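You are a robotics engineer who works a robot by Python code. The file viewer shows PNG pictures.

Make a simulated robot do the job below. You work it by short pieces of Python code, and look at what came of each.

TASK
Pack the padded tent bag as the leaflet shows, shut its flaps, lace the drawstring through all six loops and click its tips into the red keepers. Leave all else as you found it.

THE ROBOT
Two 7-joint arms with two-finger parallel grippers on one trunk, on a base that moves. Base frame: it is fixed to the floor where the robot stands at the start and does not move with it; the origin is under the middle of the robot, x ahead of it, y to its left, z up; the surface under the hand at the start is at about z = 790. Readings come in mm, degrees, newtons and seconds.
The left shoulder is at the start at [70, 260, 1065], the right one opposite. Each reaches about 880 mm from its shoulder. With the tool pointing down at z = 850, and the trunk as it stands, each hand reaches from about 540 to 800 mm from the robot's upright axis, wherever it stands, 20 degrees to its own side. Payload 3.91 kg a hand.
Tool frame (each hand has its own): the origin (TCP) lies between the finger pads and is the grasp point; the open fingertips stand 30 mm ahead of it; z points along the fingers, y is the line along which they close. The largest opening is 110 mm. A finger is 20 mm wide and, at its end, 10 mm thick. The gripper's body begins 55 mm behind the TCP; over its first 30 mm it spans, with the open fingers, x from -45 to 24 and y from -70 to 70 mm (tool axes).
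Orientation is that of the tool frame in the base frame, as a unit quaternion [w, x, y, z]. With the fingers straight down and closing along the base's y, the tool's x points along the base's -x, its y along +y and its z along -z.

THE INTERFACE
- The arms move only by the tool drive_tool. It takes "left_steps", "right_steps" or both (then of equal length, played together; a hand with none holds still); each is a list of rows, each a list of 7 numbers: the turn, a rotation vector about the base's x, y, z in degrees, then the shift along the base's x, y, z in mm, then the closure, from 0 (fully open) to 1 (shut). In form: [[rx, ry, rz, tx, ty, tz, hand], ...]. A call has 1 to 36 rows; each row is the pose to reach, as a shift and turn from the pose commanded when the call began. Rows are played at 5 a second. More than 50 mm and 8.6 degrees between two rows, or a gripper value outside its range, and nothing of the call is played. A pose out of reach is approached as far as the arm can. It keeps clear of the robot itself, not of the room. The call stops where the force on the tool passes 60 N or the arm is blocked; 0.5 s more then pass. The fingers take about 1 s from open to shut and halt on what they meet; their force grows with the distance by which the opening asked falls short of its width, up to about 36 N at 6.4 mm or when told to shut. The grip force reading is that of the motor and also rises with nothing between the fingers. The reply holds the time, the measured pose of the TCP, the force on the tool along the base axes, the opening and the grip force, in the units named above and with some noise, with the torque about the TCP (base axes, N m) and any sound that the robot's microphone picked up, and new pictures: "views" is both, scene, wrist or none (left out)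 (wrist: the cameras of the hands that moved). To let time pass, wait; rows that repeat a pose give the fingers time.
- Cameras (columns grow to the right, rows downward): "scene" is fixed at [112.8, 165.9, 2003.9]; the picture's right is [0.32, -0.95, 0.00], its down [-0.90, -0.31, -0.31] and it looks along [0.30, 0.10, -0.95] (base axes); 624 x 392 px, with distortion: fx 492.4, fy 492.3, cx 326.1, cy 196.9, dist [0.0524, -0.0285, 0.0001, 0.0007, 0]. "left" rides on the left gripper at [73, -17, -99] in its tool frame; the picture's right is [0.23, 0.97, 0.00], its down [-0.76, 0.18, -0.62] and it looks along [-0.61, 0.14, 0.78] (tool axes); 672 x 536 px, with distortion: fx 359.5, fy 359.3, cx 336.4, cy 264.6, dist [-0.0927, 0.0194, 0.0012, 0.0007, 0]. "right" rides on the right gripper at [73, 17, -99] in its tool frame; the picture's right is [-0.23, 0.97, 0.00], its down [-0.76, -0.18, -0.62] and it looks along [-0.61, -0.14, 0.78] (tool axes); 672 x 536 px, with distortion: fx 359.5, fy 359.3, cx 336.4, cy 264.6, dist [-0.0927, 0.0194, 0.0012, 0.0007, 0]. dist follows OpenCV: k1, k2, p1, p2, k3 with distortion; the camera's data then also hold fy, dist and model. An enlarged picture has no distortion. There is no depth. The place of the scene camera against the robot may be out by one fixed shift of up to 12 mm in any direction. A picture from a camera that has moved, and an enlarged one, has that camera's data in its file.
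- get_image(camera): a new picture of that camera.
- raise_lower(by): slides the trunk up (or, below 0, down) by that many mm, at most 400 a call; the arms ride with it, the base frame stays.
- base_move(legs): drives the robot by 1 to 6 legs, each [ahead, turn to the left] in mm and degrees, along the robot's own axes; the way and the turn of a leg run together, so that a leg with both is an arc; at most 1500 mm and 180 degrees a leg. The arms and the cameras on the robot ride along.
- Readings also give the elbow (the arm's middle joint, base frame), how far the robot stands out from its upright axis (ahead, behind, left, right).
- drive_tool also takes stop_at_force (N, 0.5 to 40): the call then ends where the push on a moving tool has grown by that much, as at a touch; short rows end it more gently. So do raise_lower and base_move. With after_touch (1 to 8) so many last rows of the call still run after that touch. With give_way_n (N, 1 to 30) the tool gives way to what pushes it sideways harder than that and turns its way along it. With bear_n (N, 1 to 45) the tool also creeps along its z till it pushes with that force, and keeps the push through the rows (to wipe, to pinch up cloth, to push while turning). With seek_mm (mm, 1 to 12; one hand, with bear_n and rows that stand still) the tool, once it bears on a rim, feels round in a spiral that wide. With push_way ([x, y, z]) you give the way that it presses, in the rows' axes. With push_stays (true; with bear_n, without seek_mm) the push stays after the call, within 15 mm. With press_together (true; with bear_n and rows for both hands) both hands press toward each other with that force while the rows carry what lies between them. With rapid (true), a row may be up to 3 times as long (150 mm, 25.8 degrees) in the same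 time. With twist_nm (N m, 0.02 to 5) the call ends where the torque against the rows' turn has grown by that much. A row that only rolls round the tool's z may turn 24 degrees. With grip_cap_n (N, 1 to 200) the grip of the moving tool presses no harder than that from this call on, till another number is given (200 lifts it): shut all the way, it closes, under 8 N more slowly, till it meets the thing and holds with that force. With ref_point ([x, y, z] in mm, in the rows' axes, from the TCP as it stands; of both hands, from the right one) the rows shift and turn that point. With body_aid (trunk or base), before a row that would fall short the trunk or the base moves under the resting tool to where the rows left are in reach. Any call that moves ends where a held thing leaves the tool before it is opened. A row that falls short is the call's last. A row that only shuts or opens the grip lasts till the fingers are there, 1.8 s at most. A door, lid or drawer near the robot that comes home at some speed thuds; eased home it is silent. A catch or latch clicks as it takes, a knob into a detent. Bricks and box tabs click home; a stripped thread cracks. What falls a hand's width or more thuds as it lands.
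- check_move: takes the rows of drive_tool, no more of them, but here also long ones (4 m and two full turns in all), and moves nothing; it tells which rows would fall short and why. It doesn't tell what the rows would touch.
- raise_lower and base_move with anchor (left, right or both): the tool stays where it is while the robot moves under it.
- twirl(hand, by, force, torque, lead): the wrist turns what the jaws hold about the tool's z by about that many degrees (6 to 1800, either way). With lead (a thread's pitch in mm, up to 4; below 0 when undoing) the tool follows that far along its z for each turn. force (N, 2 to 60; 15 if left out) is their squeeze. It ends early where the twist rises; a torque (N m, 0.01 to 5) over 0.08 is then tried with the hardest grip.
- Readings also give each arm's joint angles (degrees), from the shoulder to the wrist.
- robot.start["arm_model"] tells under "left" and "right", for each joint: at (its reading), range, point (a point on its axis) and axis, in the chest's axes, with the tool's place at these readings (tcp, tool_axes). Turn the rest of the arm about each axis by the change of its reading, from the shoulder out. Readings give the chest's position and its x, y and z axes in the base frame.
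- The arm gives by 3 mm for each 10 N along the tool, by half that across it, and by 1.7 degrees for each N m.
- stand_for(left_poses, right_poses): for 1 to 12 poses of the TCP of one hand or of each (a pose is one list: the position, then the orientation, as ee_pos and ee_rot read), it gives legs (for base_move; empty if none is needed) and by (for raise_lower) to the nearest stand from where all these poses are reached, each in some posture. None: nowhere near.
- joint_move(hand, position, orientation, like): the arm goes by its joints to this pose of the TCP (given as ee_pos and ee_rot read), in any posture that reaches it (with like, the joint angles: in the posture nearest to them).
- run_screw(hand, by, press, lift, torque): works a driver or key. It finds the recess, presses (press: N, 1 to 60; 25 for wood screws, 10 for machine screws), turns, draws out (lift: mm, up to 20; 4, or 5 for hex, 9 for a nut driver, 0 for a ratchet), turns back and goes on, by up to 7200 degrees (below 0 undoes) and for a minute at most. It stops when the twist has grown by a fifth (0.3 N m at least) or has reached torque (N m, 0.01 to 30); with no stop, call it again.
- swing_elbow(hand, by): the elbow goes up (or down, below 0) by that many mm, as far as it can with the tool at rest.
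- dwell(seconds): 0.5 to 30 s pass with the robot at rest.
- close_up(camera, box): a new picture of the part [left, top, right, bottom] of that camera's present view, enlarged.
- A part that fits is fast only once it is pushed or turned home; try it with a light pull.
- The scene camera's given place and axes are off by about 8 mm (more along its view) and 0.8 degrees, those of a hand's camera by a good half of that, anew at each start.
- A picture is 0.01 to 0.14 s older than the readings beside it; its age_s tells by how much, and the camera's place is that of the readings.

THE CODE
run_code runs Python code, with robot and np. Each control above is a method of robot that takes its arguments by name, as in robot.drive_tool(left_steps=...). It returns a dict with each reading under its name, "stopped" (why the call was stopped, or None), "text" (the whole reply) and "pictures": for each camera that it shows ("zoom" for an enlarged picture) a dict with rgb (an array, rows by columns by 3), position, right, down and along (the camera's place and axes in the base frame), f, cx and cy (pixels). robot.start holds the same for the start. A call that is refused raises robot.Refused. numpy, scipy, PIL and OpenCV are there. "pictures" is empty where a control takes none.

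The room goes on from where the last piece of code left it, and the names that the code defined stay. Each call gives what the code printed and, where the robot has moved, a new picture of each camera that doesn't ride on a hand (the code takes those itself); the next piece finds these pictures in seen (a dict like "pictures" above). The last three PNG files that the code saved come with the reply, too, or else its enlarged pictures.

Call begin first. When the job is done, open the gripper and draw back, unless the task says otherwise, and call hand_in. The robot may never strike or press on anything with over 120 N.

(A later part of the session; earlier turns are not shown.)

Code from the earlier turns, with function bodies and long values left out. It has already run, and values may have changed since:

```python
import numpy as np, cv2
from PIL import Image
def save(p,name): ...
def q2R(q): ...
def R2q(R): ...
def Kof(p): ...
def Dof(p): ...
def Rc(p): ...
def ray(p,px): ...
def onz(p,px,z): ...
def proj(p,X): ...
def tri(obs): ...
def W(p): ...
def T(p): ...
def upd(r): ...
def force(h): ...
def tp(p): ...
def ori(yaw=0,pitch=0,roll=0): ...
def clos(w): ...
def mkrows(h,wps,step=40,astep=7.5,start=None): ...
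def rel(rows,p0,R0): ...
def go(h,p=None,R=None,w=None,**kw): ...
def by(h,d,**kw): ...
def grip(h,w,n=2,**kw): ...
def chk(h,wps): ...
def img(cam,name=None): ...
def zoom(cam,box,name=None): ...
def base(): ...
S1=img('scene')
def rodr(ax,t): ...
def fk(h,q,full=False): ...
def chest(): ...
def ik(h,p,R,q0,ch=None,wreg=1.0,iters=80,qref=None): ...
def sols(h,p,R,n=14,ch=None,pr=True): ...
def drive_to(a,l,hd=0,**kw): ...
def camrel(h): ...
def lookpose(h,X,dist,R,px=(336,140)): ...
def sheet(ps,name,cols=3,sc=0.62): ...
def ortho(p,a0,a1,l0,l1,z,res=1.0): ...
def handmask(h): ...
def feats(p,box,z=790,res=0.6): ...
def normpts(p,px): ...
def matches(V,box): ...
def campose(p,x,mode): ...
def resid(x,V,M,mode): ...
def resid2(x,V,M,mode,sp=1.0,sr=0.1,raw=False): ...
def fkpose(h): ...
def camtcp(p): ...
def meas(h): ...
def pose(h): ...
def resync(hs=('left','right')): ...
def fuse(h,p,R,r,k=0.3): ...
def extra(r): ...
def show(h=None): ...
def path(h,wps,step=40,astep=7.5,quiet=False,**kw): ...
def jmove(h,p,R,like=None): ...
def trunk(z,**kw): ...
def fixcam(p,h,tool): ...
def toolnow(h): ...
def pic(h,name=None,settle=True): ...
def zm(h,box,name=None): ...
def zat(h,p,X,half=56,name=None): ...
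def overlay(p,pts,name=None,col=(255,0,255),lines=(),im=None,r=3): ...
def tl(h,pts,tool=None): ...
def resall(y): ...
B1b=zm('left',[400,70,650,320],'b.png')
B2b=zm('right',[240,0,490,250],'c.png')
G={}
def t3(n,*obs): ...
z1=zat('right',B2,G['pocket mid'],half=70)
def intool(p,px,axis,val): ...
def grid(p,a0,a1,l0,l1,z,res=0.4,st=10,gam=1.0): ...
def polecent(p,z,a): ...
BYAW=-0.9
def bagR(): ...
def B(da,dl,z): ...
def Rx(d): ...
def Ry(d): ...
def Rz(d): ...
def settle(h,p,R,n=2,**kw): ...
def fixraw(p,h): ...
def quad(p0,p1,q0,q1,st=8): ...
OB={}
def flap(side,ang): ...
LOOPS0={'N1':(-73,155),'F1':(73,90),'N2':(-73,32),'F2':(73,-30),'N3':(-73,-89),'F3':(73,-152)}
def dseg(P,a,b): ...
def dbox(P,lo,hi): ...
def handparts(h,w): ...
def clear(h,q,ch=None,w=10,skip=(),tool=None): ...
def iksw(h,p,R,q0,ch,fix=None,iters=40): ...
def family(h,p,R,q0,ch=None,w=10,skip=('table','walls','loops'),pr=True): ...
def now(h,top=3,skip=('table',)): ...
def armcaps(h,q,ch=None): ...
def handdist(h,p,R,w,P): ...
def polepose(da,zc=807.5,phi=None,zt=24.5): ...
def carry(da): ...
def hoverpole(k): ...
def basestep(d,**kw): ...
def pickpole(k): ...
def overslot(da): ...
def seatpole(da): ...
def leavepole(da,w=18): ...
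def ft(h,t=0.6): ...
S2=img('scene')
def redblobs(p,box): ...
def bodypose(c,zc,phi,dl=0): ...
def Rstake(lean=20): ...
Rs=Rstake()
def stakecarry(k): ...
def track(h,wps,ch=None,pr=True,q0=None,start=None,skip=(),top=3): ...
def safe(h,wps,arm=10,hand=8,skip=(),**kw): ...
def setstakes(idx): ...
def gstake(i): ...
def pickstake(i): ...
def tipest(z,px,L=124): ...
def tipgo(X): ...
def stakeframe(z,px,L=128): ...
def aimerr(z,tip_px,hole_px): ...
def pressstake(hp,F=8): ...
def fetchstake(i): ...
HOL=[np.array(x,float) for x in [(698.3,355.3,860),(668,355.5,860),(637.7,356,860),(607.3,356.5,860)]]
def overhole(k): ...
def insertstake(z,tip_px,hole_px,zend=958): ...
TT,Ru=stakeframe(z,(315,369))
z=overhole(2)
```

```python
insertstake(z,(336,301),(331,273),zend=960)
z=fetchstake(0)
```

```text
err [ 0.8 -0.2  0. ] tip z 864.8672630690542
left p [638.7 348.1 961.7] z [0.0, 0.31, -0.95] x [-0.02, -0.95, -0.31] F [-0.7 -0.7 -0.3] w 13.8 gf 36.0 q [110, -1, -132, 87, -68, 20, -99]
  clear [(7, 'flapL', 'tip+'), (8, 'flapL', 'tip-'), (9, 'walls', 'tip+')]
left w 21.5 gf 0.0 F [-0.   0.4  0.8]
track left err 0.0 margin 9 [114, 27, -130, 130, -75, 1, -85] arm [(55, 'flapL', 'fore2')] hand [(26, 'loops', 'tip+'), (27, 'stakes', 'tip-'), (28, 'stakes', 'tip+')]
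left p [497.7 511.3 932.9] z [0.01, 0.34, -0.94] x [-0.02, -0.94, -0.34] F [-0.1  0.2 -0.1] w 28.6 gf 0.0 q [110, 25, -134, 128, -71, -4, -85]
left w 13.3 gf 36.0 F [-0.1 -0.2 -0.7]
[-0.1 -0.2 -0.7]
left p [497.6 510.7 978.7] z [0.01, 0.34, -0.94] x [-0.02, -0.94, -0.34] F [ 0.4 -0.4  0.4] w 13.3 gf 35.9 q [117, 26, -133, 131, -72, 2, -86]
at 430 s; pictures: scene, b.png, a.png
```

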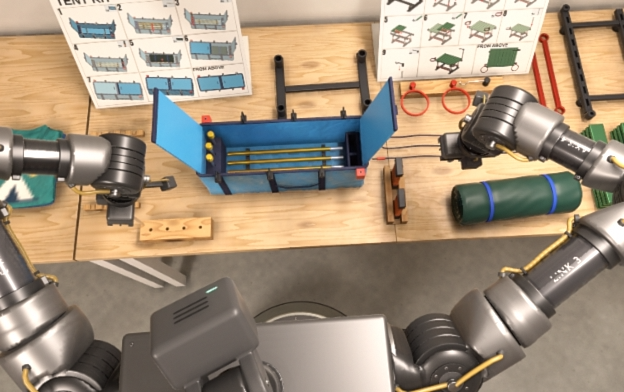

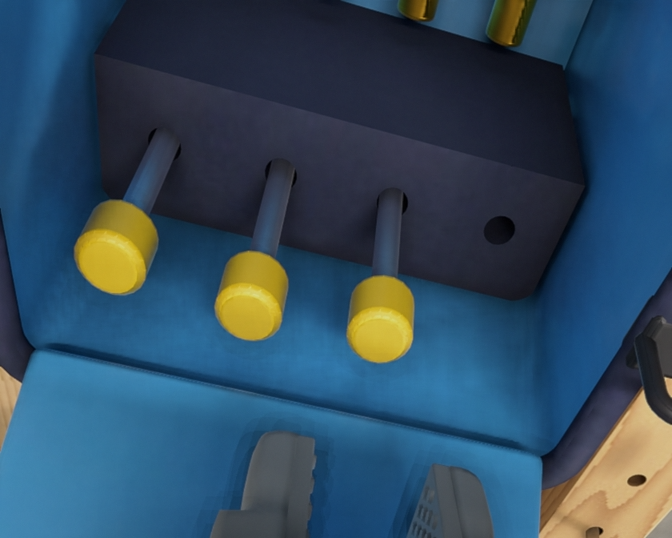

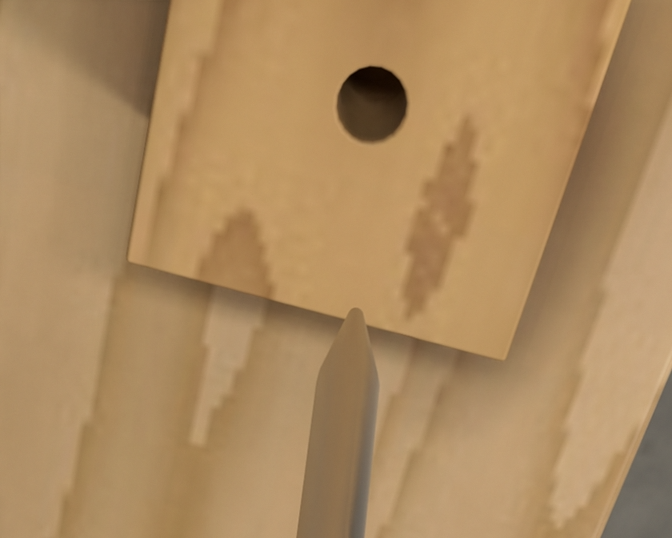

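```python
TT,Ru=stakeframe(z,(356,308)); print(TT,Ru[:,2].round(3).tolist())
z=overhole(3)
```

```text
[ 43.2   2.1 136. ] [0.021, 0.356, -0.934]
track left err 0.0 margin 9 [118, 0, -128, 97, -73, 23, -94] arm [(86, 'flapL', 'fore2')] hand [(24, 'flapL', 'tip+'), (24, 'flapL', 'tip-'), (38, 'flapL', 'fin+')]
left p [ 607.1  348.9 1006.4] z [0.02, 0.36, -0.93] x [-0.01, -0.93, -0.36] F [ 0.3  0.2 -0.5] w 13.3 gf 35.9 q [119, -2, -133, 97, -66, 24, -92]
  clear [(18, 'flapL', 'tip+'), (18, 'flapL', 'tip-'), (27, 'loops', 'tip+')]
[[332.8 277.1]
 [329.3 303.7]]
at 437 s; pictures: scene, a.png
```

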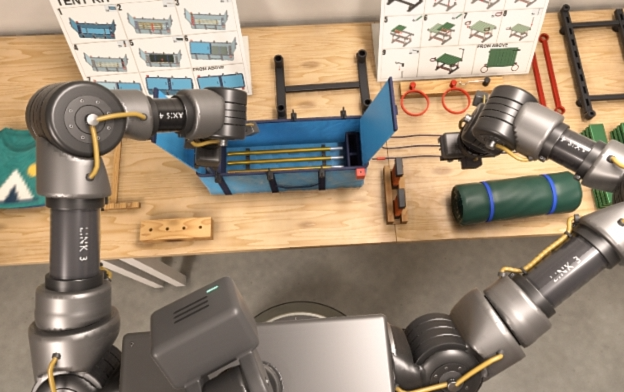

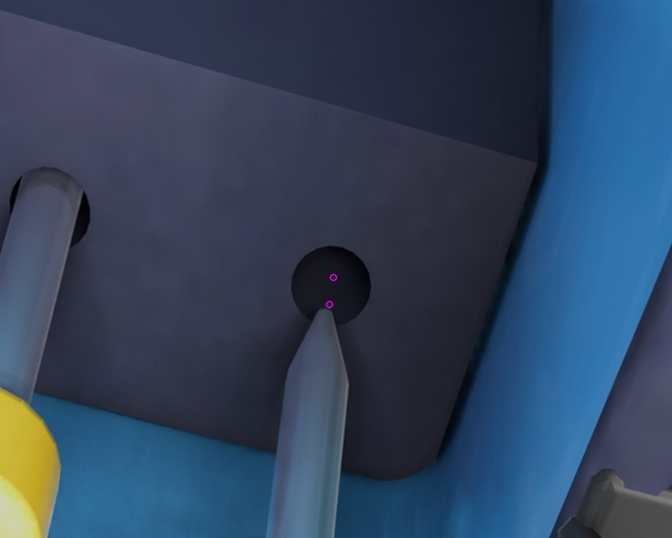

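```python
insertstake(z,(326,307),(331,285),zend=967)
safe('left',[((600,300,1060),Rs,30),((580,300,1190),ori(110,0)),((580,520,1190),ori(160,-10))],quiet=True)
show()
```

```text
err [-0.3  0.2  0. ] tip z 864.6770613154616
left p [607.4 349.1 967.1] z [0.02, 0.36, -0.93] x [-0.01, -0.93, -0.36] F [-0.1 -0.2 -0.1] w 13.3 gf 36.0 q [112, -2, -132, 96, -68, 18, -92]
  clear [(7, 'walls', 'tip+'), (8, 'flapL', 'tip+'), (8, 'flapL', 'tip-')]
left w 21.4 gf 0.1 F [-0.7 -0.4  0.6]
track left err 0.0 margin 8 [139, 44, -119, 112, -76, 27, -45] arm [(121, 'flapL', 'fore2')] hand [(29, 'loops', 'tip+'), (31, 'flapL', 'tip+'), (31, 'flapL', 'tip-')]
left p [ 579.5  520.2 1189.5] z [0.16, -0.06, -0.98] x [0.92, -0.34, 0.17] F [-0.1  0.9 -1.3] w 30.5 gf 0.0 q [141, 43, -123, 112, -73, 28, -44]
right p [ 560.5 -200.4 1026.8] z [0.17, 0.0, -0.98] x [0.98, 0.0, 0.17] F [-0.2  0.1  0.1] w 12.3 gf 0.1 q [125, 57, -128, 119, -69, 4, -32]
at 447 s; pictures: scene, b.png
```

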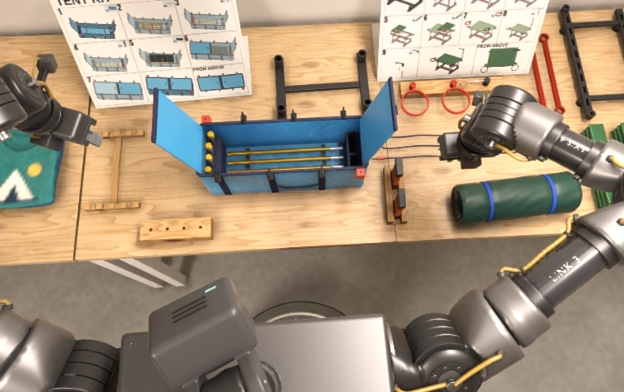

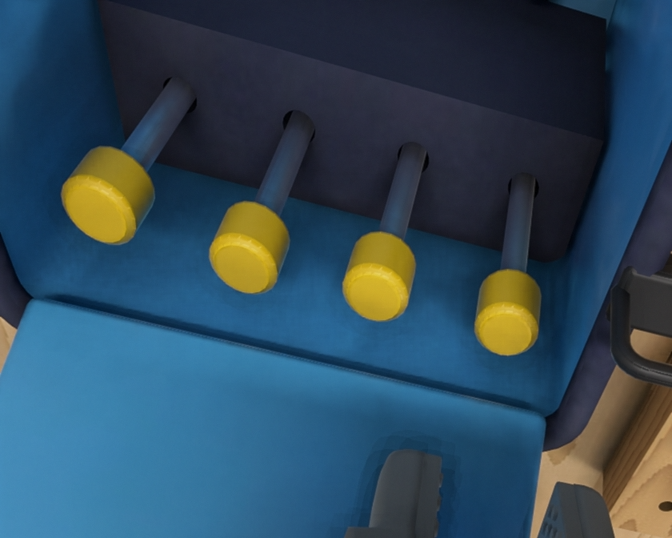

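```python
OB['roll']=quad((475,-250,880),(480,-550,880),(570,-250,880),(575,-550,880),15)
OB['winders']=quad((490,-95,800),(620,-95,800),(490,-95,915),(620,-95,915),10)
resync()
safe('right',[((540,-190,1030),ori(180,-8),100)]); W1=pic('right'); W1z=zat('right',W1,(555,-95,860),half=130,name='a.png')
safe('right',[((490,-160,1040),ori(180,-20),100),((480,-90,1040),ori(180,-20),100)]); W2=pic('right'); W2z=zat('right',W2,(555,-95,860),half=130,name='b.png')
```

```text
track right err 0.0 margin 8 [120, 59, -118, 123, -76, 4, -28] arm [(129, 'flapR', 'fore2')] hand [(81, 'flapR', 'body'), (81, 'flapR', 'fin-'), (91, 'winders', 'tip-')]
right p [ 541.1 -189.9 1029.8] z [0.14, -0.01, -0.99] x [0.99, 0.0, 0.14] F [0.5 0.1 0.3] w 100.2 gf 0.1 q [126, 57, -127, 123, -71, 5, -28]
track right err 73.9 margin 0 [125, 45, -121, 144, -70, -12, 11] arm [(130, 'flapR', 'fore2')] hand [(64, 'flapR', 'cam'), (83, 'flapR', 'body'), (84, 'flapR', 'tip-')]
Traceback (most recent call last):
  File "code93", line 6, in <module>
    safe('right',[((490,-160,1040),ori(180,-20),100),((480,-90,1040),ori(180,-20),100)]); W2=pic('right'); W2z=zat('right',W2,(555,-95,860),half=130,name='b.png')
    ~~~~^^^^^^^^^^^^^^^^^^^^^^^^^^^^^^^^^^^^^^^^^^^^^^^^^^^^^^^^^^^^^^^^^^^^^^^^^^^^^^^^
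  File "code75", line 13, in safe
    t=track(h,wps,skip=skip); assert t['err']<3 and t['arm']>=arm and t['hand']>=hand,'not clear'
                                     ^^^^^^^^^^^^^^^^^^^^^^^^^^^^^^^^^^^^^^^^^^^^^^^^
AssertionError: not clear
at 449 s; pictures: scene, a.png
```

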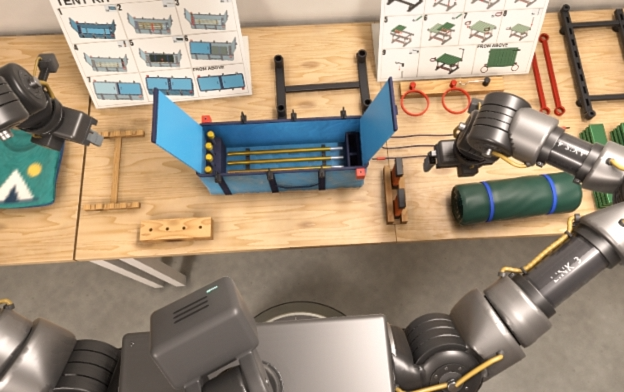

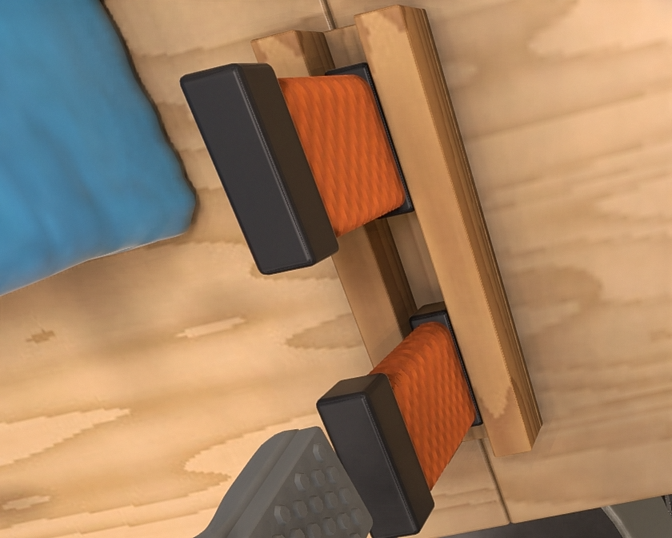

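```python
safe('right',[((510,-150,1050),ori(180,-5),100),((505,-85,1055),ori(180,-5),100)]); W2=pic('right'); W2z=zat('right',W2,(555,-95,860),half=130,name='b.png')
```

```text
track right err 0.0 margin 7 [123, 44, -116, 134, -72, 10, -3] arm [(113, 'flapR', 'fore2')] hand [(41, 'flapR', 'cam'), (59, 'flapR', 'body'), (67, 'flapR', 'fin-')]
right p [ 505.9  -84.6 1055.8] z [0.09, 0.0, -1.0] x [1.0, 0.0, 0.09] F [-0.1  0.9 -0.9] w 100.2 gf 0.2 q [126, 43, -120, 134, -69, 10, -3]
at 451 s; pictures: scene, b.png
```

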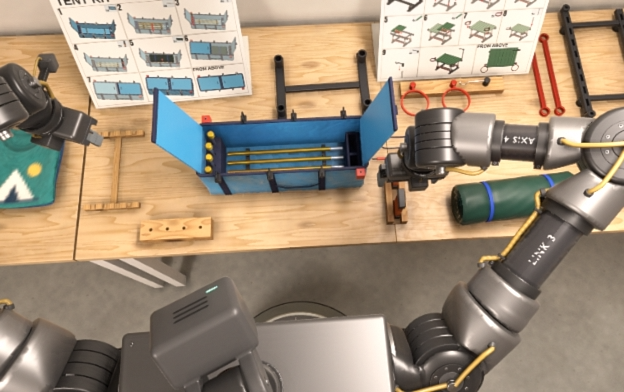

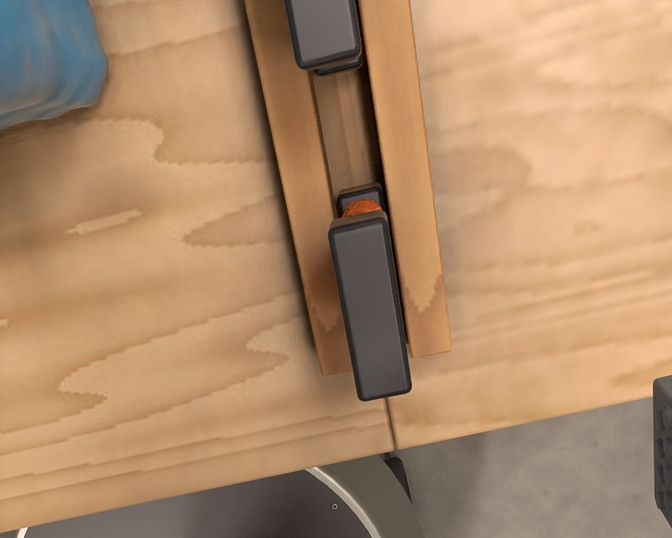

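```python
t3('wA near-left',(W1z,(259,275)),(W2z,(297,70))); t3('wA near-right',(W1z,(313,266)),(W2z,(364,58)))
t3('wB far-left',(W1z,(316,402)),(W2z,(328,229))); t3('wB far-right',(W1z,(366,391)),(W2z,(389,216)))
zt=G['wB far-left'][2]
print([onz(W1z,x,zt).round(1).tolist() for x in [(179,76),(237,63),(259,275),(313,266)]])
print([onz(W2z,x,zt).round(1).tolist() for x in [(328,229),(389,216),(359,402),(413,394)]])
t3('foot',(W1z,(411,316)),(W2z,(337,196))); t3('rail',(W1z,(497,456)),(W2z,(414,358)))
sheet([grid(z1,580,720,-25,35,857,0.16,10,0.45),grid(B2b,580,720,-25,35,857,0.16,10,0.45),grid(B1b,580,720,-25,35,857,0.16,10,0.45)],'a.png',cols=3,sc=1)
```

```text
wA near-left [568.2 -89.5 902.2] [0.4, 0.4]
wA near-right [ 567.  -105.4  904.5] [0.7, 0.7]
wB far-left [533.4 -88.6 901.6] [0.0, 0.0]
wB far-right [ 533.3 -104.5  903.2] [0.4, 0.4]
[[613.8, -91.9, 901.6], [613.0, -106.4, 901.6], [568.5, -89.1, 901.6], [567.4, -103.9, 901.6]]
[[533.5, -88.6, 901.6], [532.8, -104.6, 901.6], [488.1, -86.5, 901.6], [486.9, -102.1, 901.6]]
foot [533.1 -88.5 807.3] [0.1, 0.1]
rail [ 475.3 -104.5  816.5] [0.2, 0.2]
at 451 s; pictures: a.png
```

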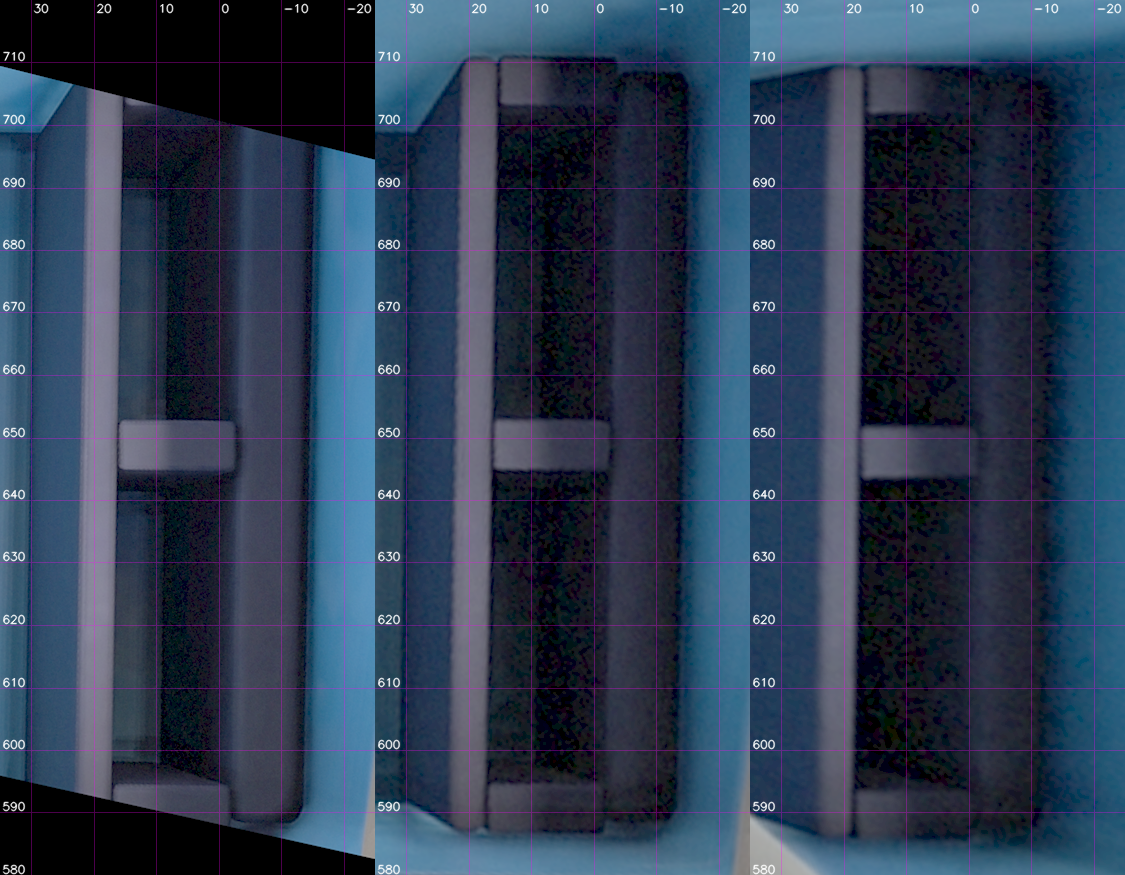

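```python
WA=np.array([590.6,-98.0,902.5]); WB=np.array([510.3,-95.5,902.5]); WYAW=-2.6
PK=[np.array([677.3,6.9,857]),np.array([619.1,7.8,857])]
Rw=Rz(WYAW)@Rx(15)@ori(90); Rw2=bagR()@Rx(-15)@ori(270)
def gwind(c): return c+np.array([0,2.5,-10.5])-Rw[:,2]*30   # fingertip centre 10.5 below the cap top
WT=Rw.T@(WB-[0,0,110]-gwind(WB)); print('bottom centre in tool',WT)
def wgo(X): return (np.array(X,float)-Rw2@WT,Rw2)
def wcarry(k):
    return [((520,-130,1040),Rw),((520,-150,1075),Rz(60)@Rw),((480,-80,1090),Rz(120)@Rw),wgo((500,20,975)),wgo((600,50,975)),wgo((PK[k][0],40,950)),wgo(PK[k]+[0,4,40]),wgo(PK[k]+[0,0,20])]
OB['flapR']=np.vstack([flap('R',105),quad(B(-12,-245,1075),B(12,-245,1075),B(-12,-255,1072),B(12,-255,1072),4)])
OB['flapL']=np.vstack([flap('L',105),quad(B(-12,245,1075),B(12,245,1075),B(-12,255,1072),B(12,255,1072),4)])
for c,k in ((WB,0),(WA,1)):
    track('right',[((520,-150,1050),ori(130),60),(gwind(c)+[0,0,60],Rw,60),(gwind(c),Rw,60),(gwind(c)+[0,0,60],Rw,46)]+wcarry(k)+[wgo(PK[k]-[0,0,22])],skip=('winders','table'),top=4)
```

```text
bottom centre in tool [ 28.2  -0.1 125.5]
track right err 0.0 margin 7 [106, 6, -127, 78, -73, 18, -111] arm [(68, 'flapR', 'fore2')] hand [(3, 'walls', 'tip+'), (7, 'loops', 'fin+'), (8, 'loops', 'tip+'), (10, 'flapR', 'tip+')]
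track right err 0.0 margin 7 [109, 10, -126, 96, -72, 14, -99] arm [(41, 'flapR', 'fore2')] hand [(3, 'walls', 'tip-'), (10, 'flapR', 'tip+'), (10, 'flapR', 'tip-'), (11, 'walls', 'tip+')]
at 451 s; pictures: none, as the robot has not moved
```

```python
def box8(c,da=23,dl=8,h=110,yaw=WYAW):
    return np.array([c+Rz(yaw)@np.array([sa*da,sl*dl,-sz*h]) for sz in (0,1) for sa,sl in ((1,1),(1,-1),(-1,-1),(-1,1))])
BL=[(0,1),(1,2),(2,3),(3,0),(4,5),(5,6),(6,7),(7,4),(0,4),(1,5),(2,6),(3,7)]
safe('right',[((510,-150,1050),ori(130),62),(gwind(WB)+[0,0,60],Rw,62),(gwind(WB)+[0,0,30],Rw,62)],skip=('winders',))
p=pic('right'); z=zm('right',[170,0,500,264]); overlay(z,box8(WB),'a.png',lines=BL)
```

```text
track right err 0.0 margin 8 [96, 58, -104, 125, -67, 3, 69] arm [(69, 'flapR', 'fore2')] hand [(39, 'flapR', 'body'), (51, 'flapR', 'cam'), (54, 'flapR', 'fin-')]
right p [ 510.5 -100.6  951.4] z [0.01, 0.26, -0.97] x [-0.05, -0.96, -0.26] F [0.1 0.3 0.4] w 62.2 gf 0.0 q [109, 55, -124, 125, -55, 4, 69]
at 456 s; pictures: scene, a.png
```

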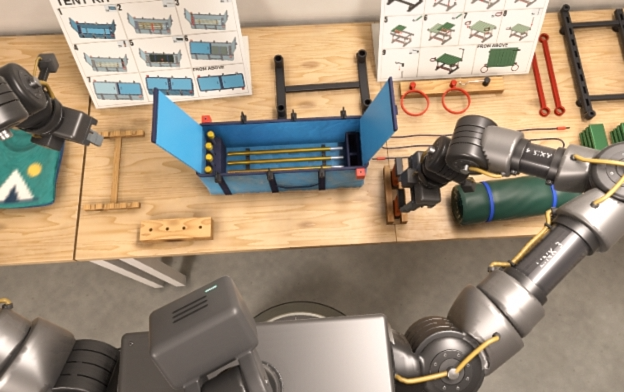

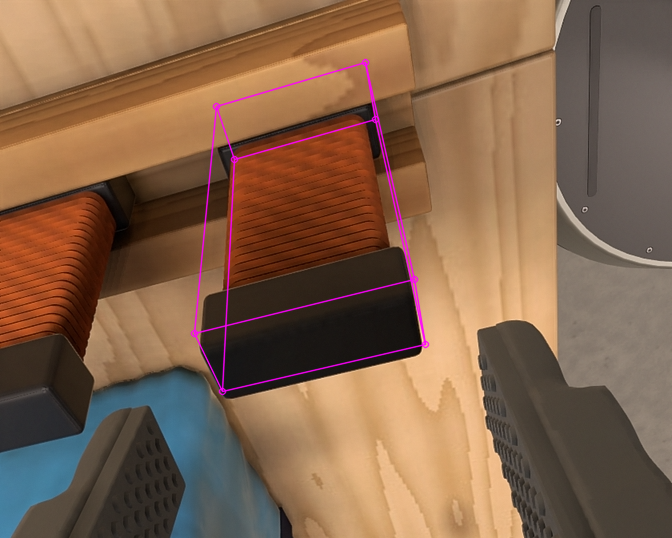

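```python
WB=WB+[0,1,1]; WA=WA+[0,1,1]
def pickw(c):
    g=gwind(c); go('right',g+[0,0,15],Rw,58,quiet=True); r=go('right',g,Rw,stop_at_force=5); assert not r['stopped']
    grip('right',0,n=6)
    r=by('right',(0,0,35),step=7,stop_at_force=6); assert not r['stopped']
    by('right',(0,0,25),quiet=True)
    p=pic('right'); z=zm('right',[190,0,470,224]); overlay(z,box8(c+[0,0,60]),'a.png',lines=BL); return z
z=pickw(WB)
```

```text
right p [ 509.8 -100.6  924. ] z [0.01, 0.26, -0.96] x [-0.05, -0.96, -0.26] F [-0.1  0.1  0.1] w 58.2 gf 0.0 q [104, 55, -124, 123, -52, 1, 67]
right w 44.9 gf 36.1 F [ 0.1 -0.4 -0.3]
right p [511.6 -99.4 957.4] z [0.01, 0.26, -0.97] x [-0.05, -0.97, -0.26] F [ 0.   0.1 -0.3] w 44.9 gf 35.9 q [109, 55, -122, 125, -56, 5, 70]
at 463 s; pictures: scene, a.png
```

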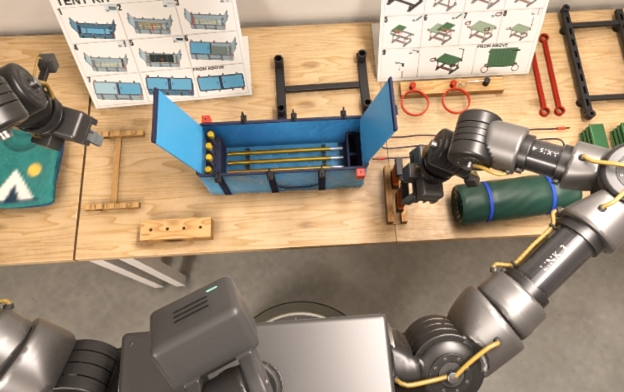

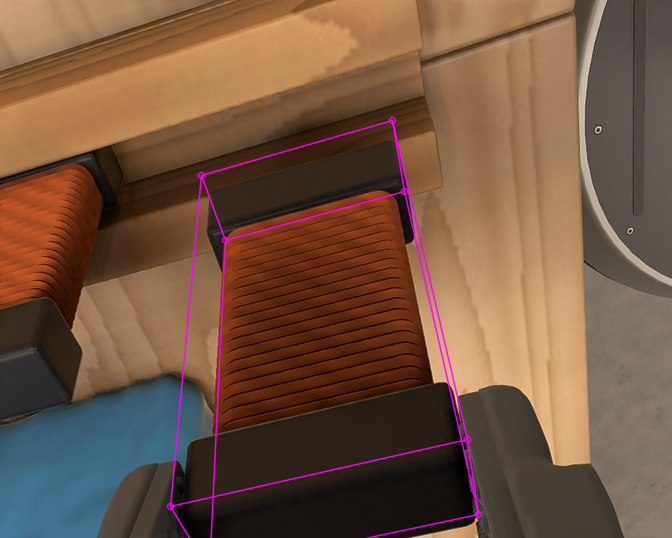

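```python
OB['winders']=quad((567,-97,800),(614,-97,800),(567,-97,905),(614,-97,905),10)
safe('right',wcarry(0)[:3]+[wgo((520,40,975))])
p=pic('right'); zr=zm('right',[190,0,470,224],'b.png')
R=ori(90,-50); pl=lookpose('left',(520,40,1020),330,R,(336,110)); print(pl)
safe('left',[((520,400,1200),ori(110,-30),100),(pl,R,100)])
p=pic('left'); zl=zat('left',p,(520,40,1025),half=90,name='a.png')
```

```text
track right err 0.0 margin 7 [131, 10, -119, 119, -69, 29, -80] arm [(90, 'flapR', 'fore2')] hand [(31, 'flapR', 'cam'), (39, 'flapR', 'body'), (61, 'flapR', 'back')]
right p [ 519.6   45.4 1102.6] z [-0.01, -0.26, -0.97] x [0.01, 0.97, -0.26] F [-0.3  0.4  0.4] w 44.9 gf 35.7 q [130, 10, -118, 119, -70, 30, -80]
[ 523.   199.6 1170.6]
track left err 0.0 margin 9 [101, 32, -80, 122, -47, 10, -78] arm [(156, 'flapL', 'fore2')] hand [(54, 'flapL', 'tip-'), (63, 'flapL', 'tip+'), (75, 'flapL', 'fin-')]
left p [ 523.5  198.7 1171.7] z [0.0, -0.77, -0.64] x [0.01, -0.64, 0.77] F [-0.2 -0.4 -0.3] w 100.0 gf 0.0 q [117, 31, -105, 122, -26, 12, -75]
at 474 s; pictures: scene, b.png, a.png
```

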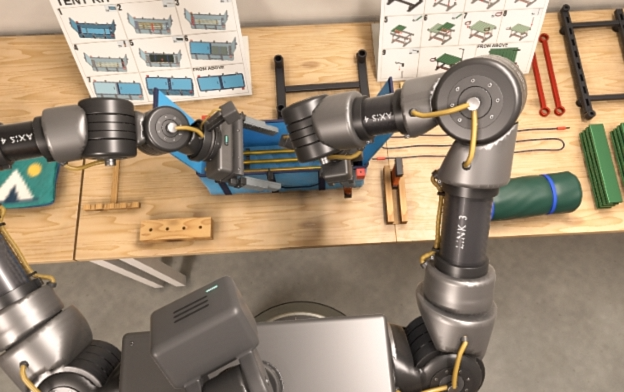

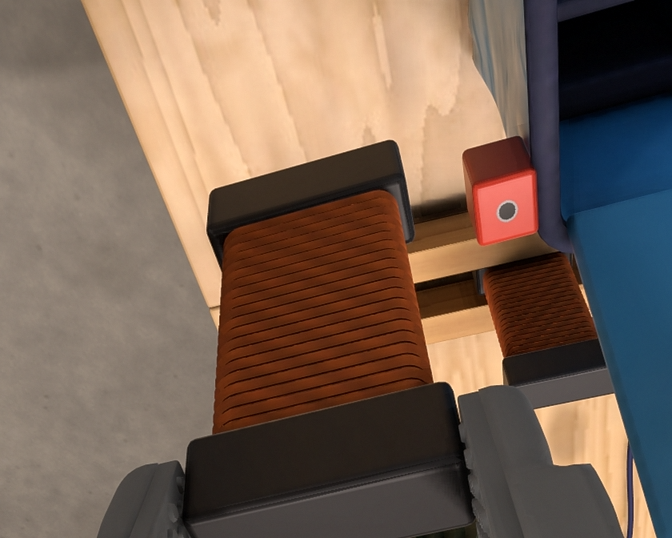

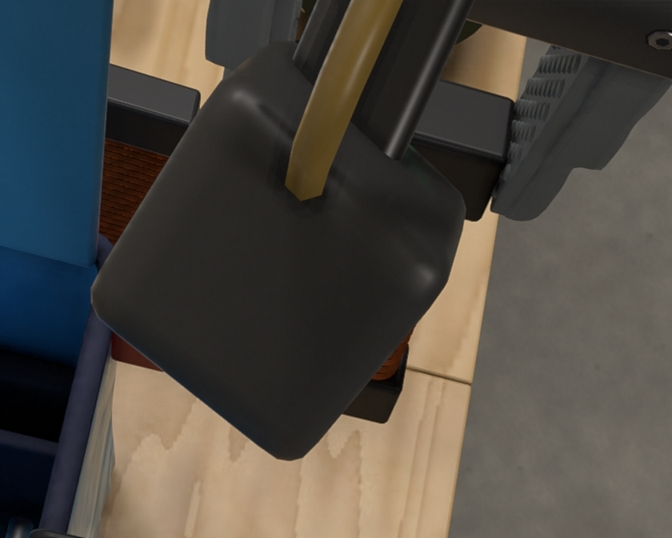

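```python
R=ori(95,-84); pl=lookpose('left',(520,40,1020),340,R,(336,110)); print(pl)
safe('left',[((500,270,1150),ori(95,-65),100),(pl,R,100)])
p=pic('left'); zl=zat('left',p,(520,40,1025),half=90,name='a.png')
```

```text
[ 503.9  265.3 1059.2]
track left err 0.0 margin 9 [53, 51, -70, 128, -16, 8, -116] arm [(59, 'flapL', 'fore2')] hand [(51, 'flapL', 'body'), (57, 'flapL', 'wrist'), (63, 'flapL', 'neck')]
left p [ 503.3  265.6 1058.6] z [0.09, -0.99, -0.1] x [0.01, -0.1, 1.0] F [-0.6  0.2  0.3] w 100.0 gf 0.1 q [79, 51, -110, 128, 10, 8, -114]
at 476 s; pictures: scene, a.png
```

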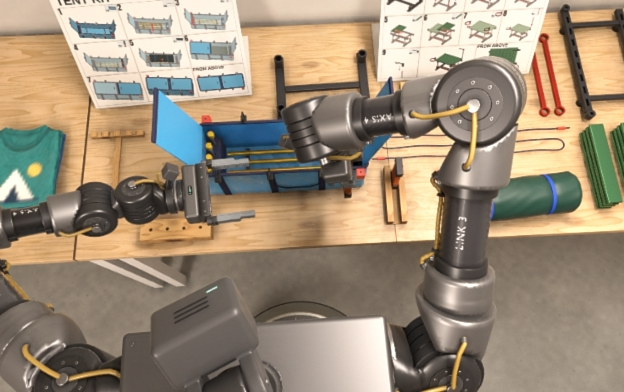

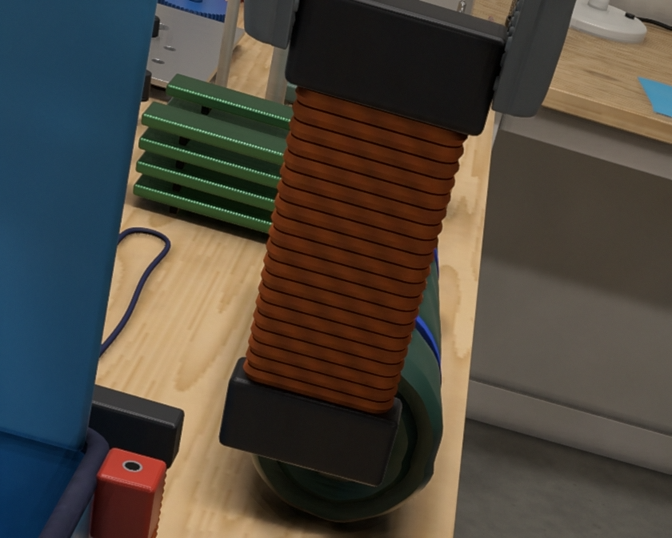

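```python
b1=t3('b near',(zr,(206,193)),(zl,(380,487))); b2=t3('b far',(zr,(397,139)),(zl,(219,443)))
c1=t3('c near',(zr,(187,440)),(zl,(482,137))); c2=t3('c far',(zr,(447,381)),(zl,(284,81)))
t3('K2',(zr,(507,210)),(zl,(132,466)))
v=(b1+b2)/2-(c1+c2)/2; print(v, 'tilt l',np.degrees(np.arctan2(v[1],-v[2])),'tilt a',np.degrees(np.arctan2(v[0],-v[2])),'yaw',np.degrees(np.arctan2((b2-b1)[1],(b2-b1)[0])))
print(tl('right',[WT]))
```

```text
b near [496.2  45.1 975.9] [0.5, 0.5]
b far [541.9  44.7 976. ] [1.2, 1.2]
c near [ 496.7   45.3 1065.5] [0.9, 0.9]
c far [ 541.9   44.7 1065.4] [0.6, 0.6]
K2 [570.8   0.2 936.1] [1.1, 1.1]
[ -0.3  -0.1 -89.5] tilt l -0.0777323297560463 tilt a -0.16463399591137787 yaw -0.4615066592781306
[[519.7  40.1 974.7]]
at 476 s; pictures: none, as the robot has not moved
```

```python
p0,R0=pose('right'); WT=R0.T@(np.array([519.3,37.0,975.3])-p0); print(WT)
safe('left',[((490,330,1150),ori(100,-60),60),((520,480,1190),ori(140,-25))],quiet=True)
def overpocket(k):
    safe('right',wcarry(k)[4:],hand=5,quiet=True)
    go('right',*wgo(PK[k]+[0,0,10]),quiet=True); go('right',*wgo(PK[k]+[0,0,6]),stop_at_force=4); now('right')
    p=pic('right'); z=zat('right',p,PK[k],half=80); im=np.clip((z['rgb']/255.)**0.55*255,0,255).astype(np.uint8)
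    im=overlay(z,box8(PK[k],25.2,9.4,0,BYAW)[:4],im=im,lines=BL[:4],r=1)
    overlay(z,box8(tl('right',[WT])[0],23,8,0,BYAW)[:4],'a.png',col=(0,255,0),im=im,lines=BL[:4],r=1); return z
z=overpocket(0)
```

```text
[ 25.   -0.5 125.7]
track left err 0.0 margin 4 [134, 57, -100, 133, -73, 20, -47] arm [(68, 'flapL', 'fore2')] hand [(53, 'flapL', 'body'), (53, 'flapL', 'tip-'), (65, 'flapL', 'fin-')]
track right err 0.0 margin 11 [111, 6, -129, 79, -73, 23, -111] arm [(97, 'flapR', 'fore2')] hand [(23, 'flapR', 'tip+'), (23, 'flapR', 'tip-'), (32, 'loops', 'tip+')]
right p [677.5  15.8 989.8] z [-0.0, -0.26, -0.97] x [0.01, 0.97, -0.26] F [-0.8 -0.4  0.2] w 44.9 gf 35.8 q [112, 4, -133, 81, -68, 24, -108]
  clear [(12, 'loops', 'tip+'), (20, 'flapR', 'tip-'), (20, 'flapR', 'tip+')]
at 484 s; pictures: scene, a.png
```

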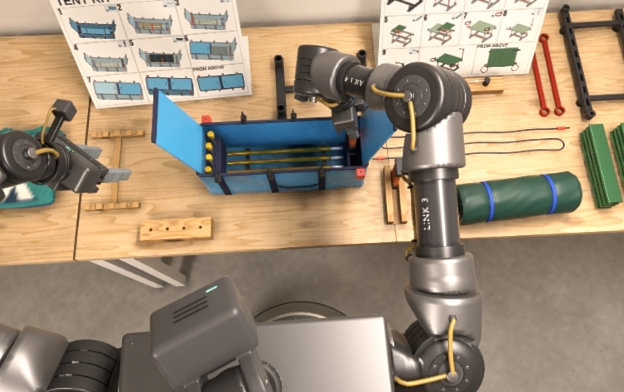

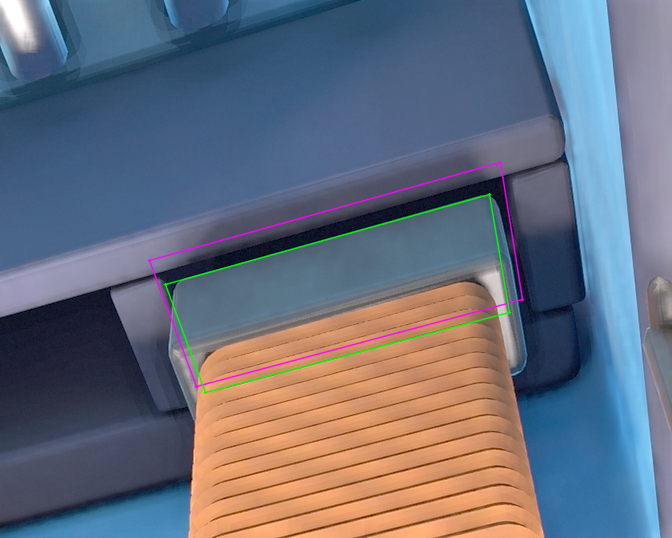

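```python
by('right',(0.4,-1.5,0),quiet=True)
r=by('right',(0,0,-16),step=2,stop_at_force=4); F,M=ft('right'); print(F,M)
p=pic('right'); z=zat('right',p,PK[0],half=80); Image.fromarray(np.clip((z['rgb']/255.)**0.55*255,0,255).astype(np.uint8)).save('a.png')
```

```text
right p [677.4  14.8 974.8] z [-0.0, -0.26, -0.97] x [0.02, 0.97, -0.26] F [ 0.4 -0.1 -1. ] w 44.9 gf 36.3 q [110, 4, -134, 80, -67, 22, -108]
[ 0.  -0.4 -0.8] [-0. -0.  0.]
at 487 s; pictures: scene, a.png
```

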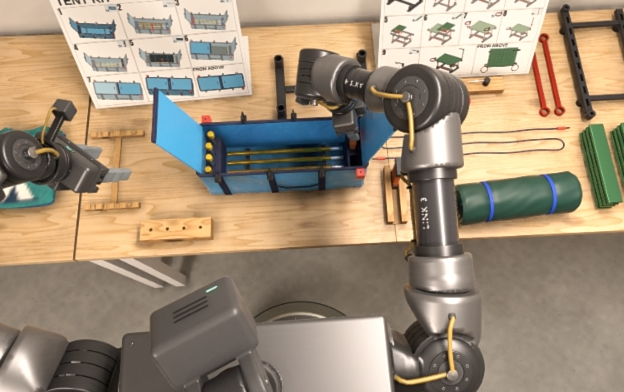

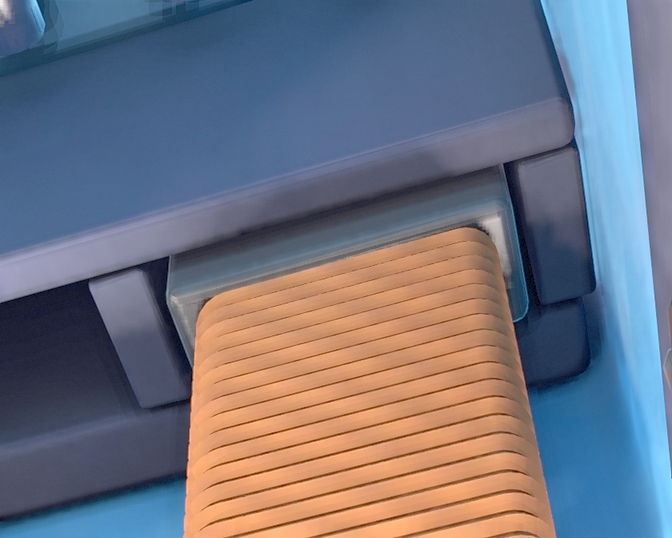

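```python
r=by('right',(-0.5,0,964-pose('right')[0][2]),step=3,stop_at_force=4); now('right'); assert not r['stopped']
grip('right',50,n=5); by('right',(0,0,40),quiet=True)
p=pic('right'); z=zat('right',p,(650,7,890),half=130,name='b.png')
safe('right',[((620,50,1090),Rw2,60),((500,20,1090),Rw2),((480,-80,1090),Rz(120)@Rw),((520,-150,1060),Rz(60)@Rw),((540,-130,1020),Rw),(gwind(WA)+[0,0,60],Rw,62),(gwind(WA)+[0,0,30],Rw,62)],skip=('winders',))
p=pic('right'); z=zm('right',[170,0,500,264]); overlay(z,box8(WA),'a.png',lines=BL)
```

```text
right p [677.3  14.6 964.5] z [-0.0, -0.26, -0.97] x [0.02, 0.97, -0.26] F [ 0.4 -0.4 -0.2] w 44.9 gf 35.8 q [109, 4, -134, 80, -66, 22, -108]
  clear [(4, 'walls', 'tip+'), (6, 'loops', 'tip+'), (6, 'loops', 'fin+')]
right w 50.0 gf 0.0 F [0.3 0.7 1.1]
track right err 0.0 margin 8 [97, 51, -106, 106, -66, 9, 59] arm [(42, 'flapR', 'fore2')] hand [(27, 'flapR', 'back'), (28, 'flapR', 'body'), (28, 'flapR', 'cam')]
right p [ 590.6 -102.3  952.5] z [0.01, 0.25, -0.97] x [-0.04, -0.97, -0.25] F [-0.3 -0.6  0.3] w 61.9 gf 0.0 q [106, 48, -122, 107, -55, 12, 62]
at 501 s; pictures: scene, b.png, a.png
```

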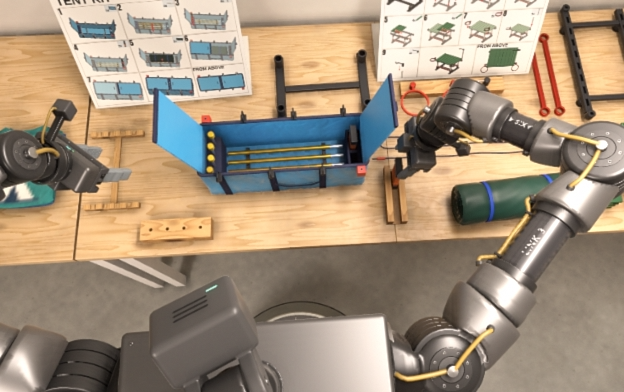

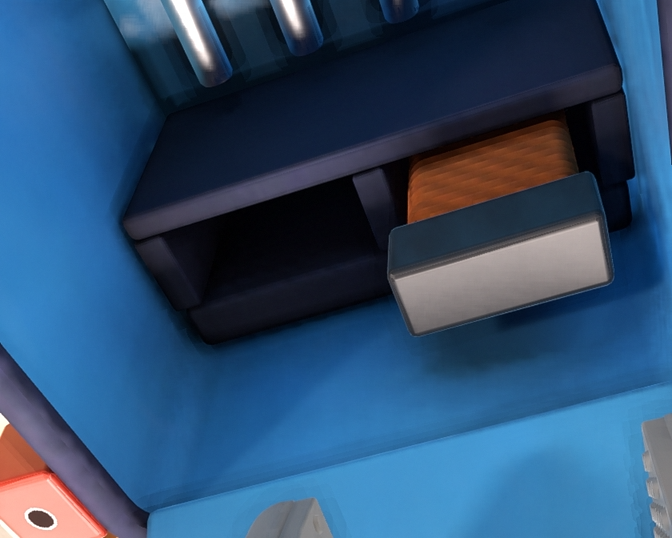

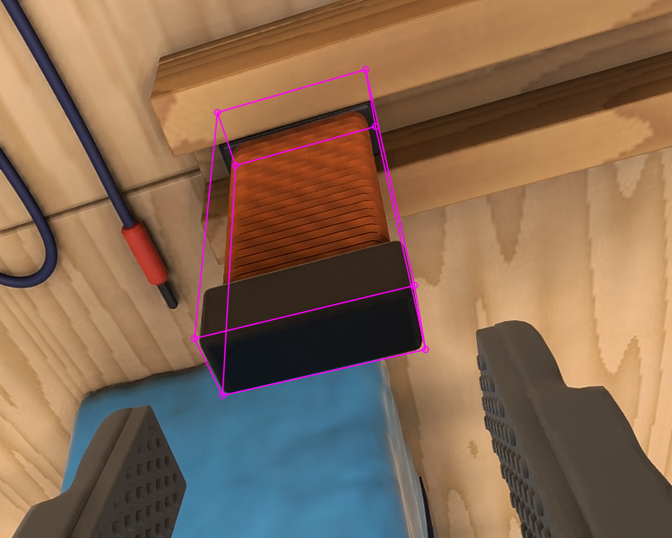

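```python
S3=img('scene')
for P in (S1,S2,S3): print(redblobs(P,(350,160,372,184)),redblobs(P,(196,110,216,128)))
sheet([cv2.resize(P['rgb'][60:210,140:420],None,fx=3,fy=3,interpolation=cv2.INTER_CUBIC) for P in (S1,S3)],'a.png',cols=1,sc=1)
```

```text
(np.float64(360.04), np.float64(172.03), 72) (np.float64(205.87), np.float64(118.44), 54)
(np.float64(359.72), np.float64(173.05), 64) (np.float64(205.68), np.float64(118.88), 57)
(np.float64(360.76), np.float64(169.73), 59) (np.float64(205.87), np.float64(118.44), 54)
at 501 s; pictures: a.png
```

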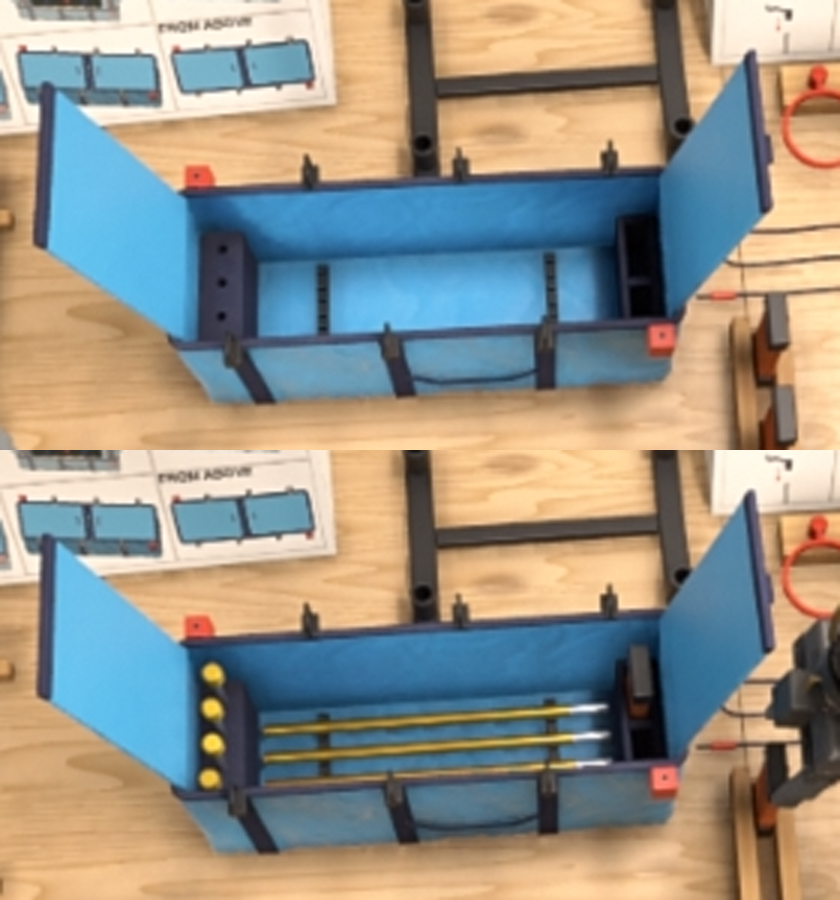

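```python
def virt(h,p,R,ref):
    q=dict(ref); Rrel=ref['tool'][1].T@Rc(ref); crel=ref['tool'][1].T@(ref['position']-ref['tool'][0])
    q['position']=p+R@crel; q['right'],q['down'],q['along']=(R@Rrel).T; q['tool']=(p,R); return q
pv=virt('right',np.array([677.0,14.6,1004.3]),Rw2,p)
u,v=proj(pv,(650,7,890))[0]; v=np.clip(v,104,432); sc=672/260
for n,px,zz in (('K2',(42,518),932),('divider',(366,172),859)):
    print(n,onz(pv,(u-130+px[0]/sc,v-104+px[1]/sc),zz))
```

```text
K2 [583.5  -5.  932. ]
divider [657.  11. 859.]
at 501 s; pictures: none, as the robot has not moved
```

```python
def rebuild(fl=105,fr=105):
    OB['flapL']=np.vstack([flap('L',fl)]+([quad(B(-12,245,1075),B(12,245,1075),B(-12,255,1072),B(12,255,1072),4)] if fl>100 else []))
    OB['flapR']=np.vstack([flap('R',fr)]+([quad(B(-12,-245,1075),B(12,-245,1075),B(-12,-255,1072),B(12,-255,1072),4)] if fr>100 else []))
    OB['walls']=np.vstack([quad(B(s*62.3,-192,795),B(s*62.3,192,795),B(s*62.3,-192,931),B(s*62.3,192,931),4) for s in (-1,1)]+[quad(B(-62,s*192,795),B(62,s*192,795),B(-62,s*192,931),B(62,s*192,931),4) for s in (-1,1)])
    OB['loops']=np.vstack([quad(B(da-12,dl,925),B(da+12,dl,925),B(da-12,dl,954),B(da+12,dl,954),4) for da,dl in LOOPS0.values()])
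BYAW=0.0; BC=np.array([653.3,179.3,0]); rebuild()
Rw2=bagR()@Rx(-15)@ori(270); PK=[B(29.5,-173.8,859),B(-28.7,-173.8,859)]
WA=WA+[0,-1.5,0]
z=pickw(WA)
```

```text
right p [ 590.9 -102.3  922.3] z [0.01, 0.26, -0.97] x [-0.04, -0.97, -0.26] F [ 0.3 -0.2 -0.6] w 57.8 gf 0.0 q [102, 48, -122, 106, -53, 10, 60]
right w 44.8 gf 35.9 F [-0.4 -0.3  0.3]
right p [ 589.8 -104.   956.4] z [0.01, 0.26, -0.96] x [-0.04, -0.96, -0.26] F [ 0.1 -0.5  0. ] w 44.8 gf 35.9 q [107, 48, -122, 107, -55, 13, 61]
at 508 s; pictures: scene, a.png
```

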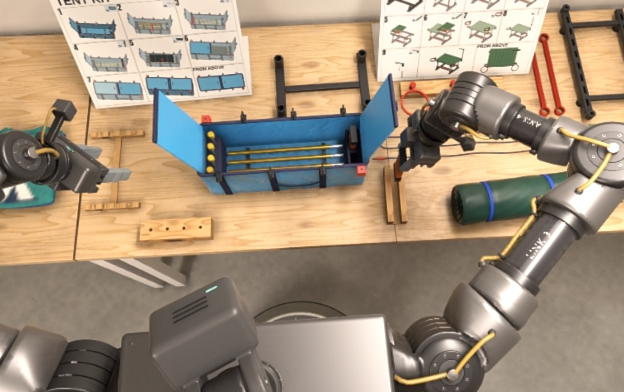

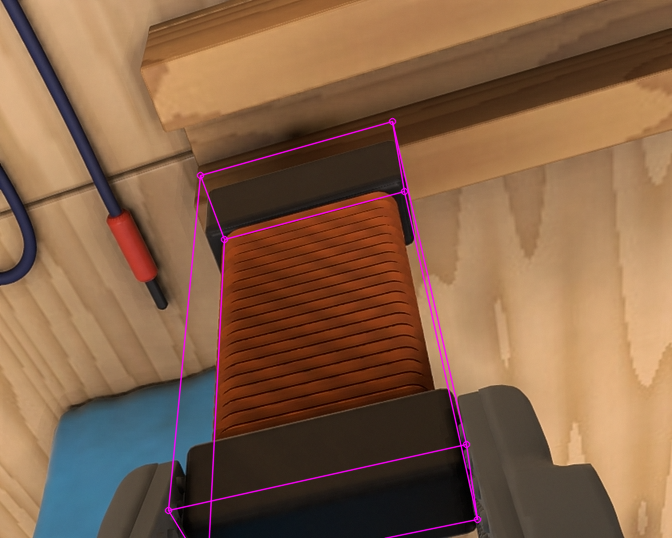

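```python
OB['winders']=quad((470,-95,818),(630,-95,818),(470,-96,818),(630,-96,818),10)
safe('right',[((560,-130,1020),Rw)]+wcarry(1)[:4],quiet=True)
z=overpocket(1)
```

```text
track right err 0.0 margin 7 [131, 13, -118, 125, -69, 28, -77] arm [(68, 'flapR', 'fore2')] hand [(31, 'flapR', 'cam'), (34, 'flapR', 'back'), (35, 'flapR', 'body')]
track right err 0.0 margin 12 [114, 10, -126, 96, -72, 18, -100] arm [(97, 'flapR', 'fore2')] hand [(23, 'flapR', 'tip+'), (23, 'flapR', 'tip-'), (34, 'flapR', 'fin+')]
right p [624.8  14.  992.7] z [-0.0, -0.25, -0.97] x [0.0, 0.97, -0.25] F [ 0.4  0.8 -0.9] w 44.8 gf 36.1 q [115, 8, -131, 97, -66, 19, -99]
  clear [(19, 'flapR', 'tip+'), (20, 'flapR', 'tip-'), (30, 'walls', 'tip-')]
at 518 s; pictures: scene, a.png
```

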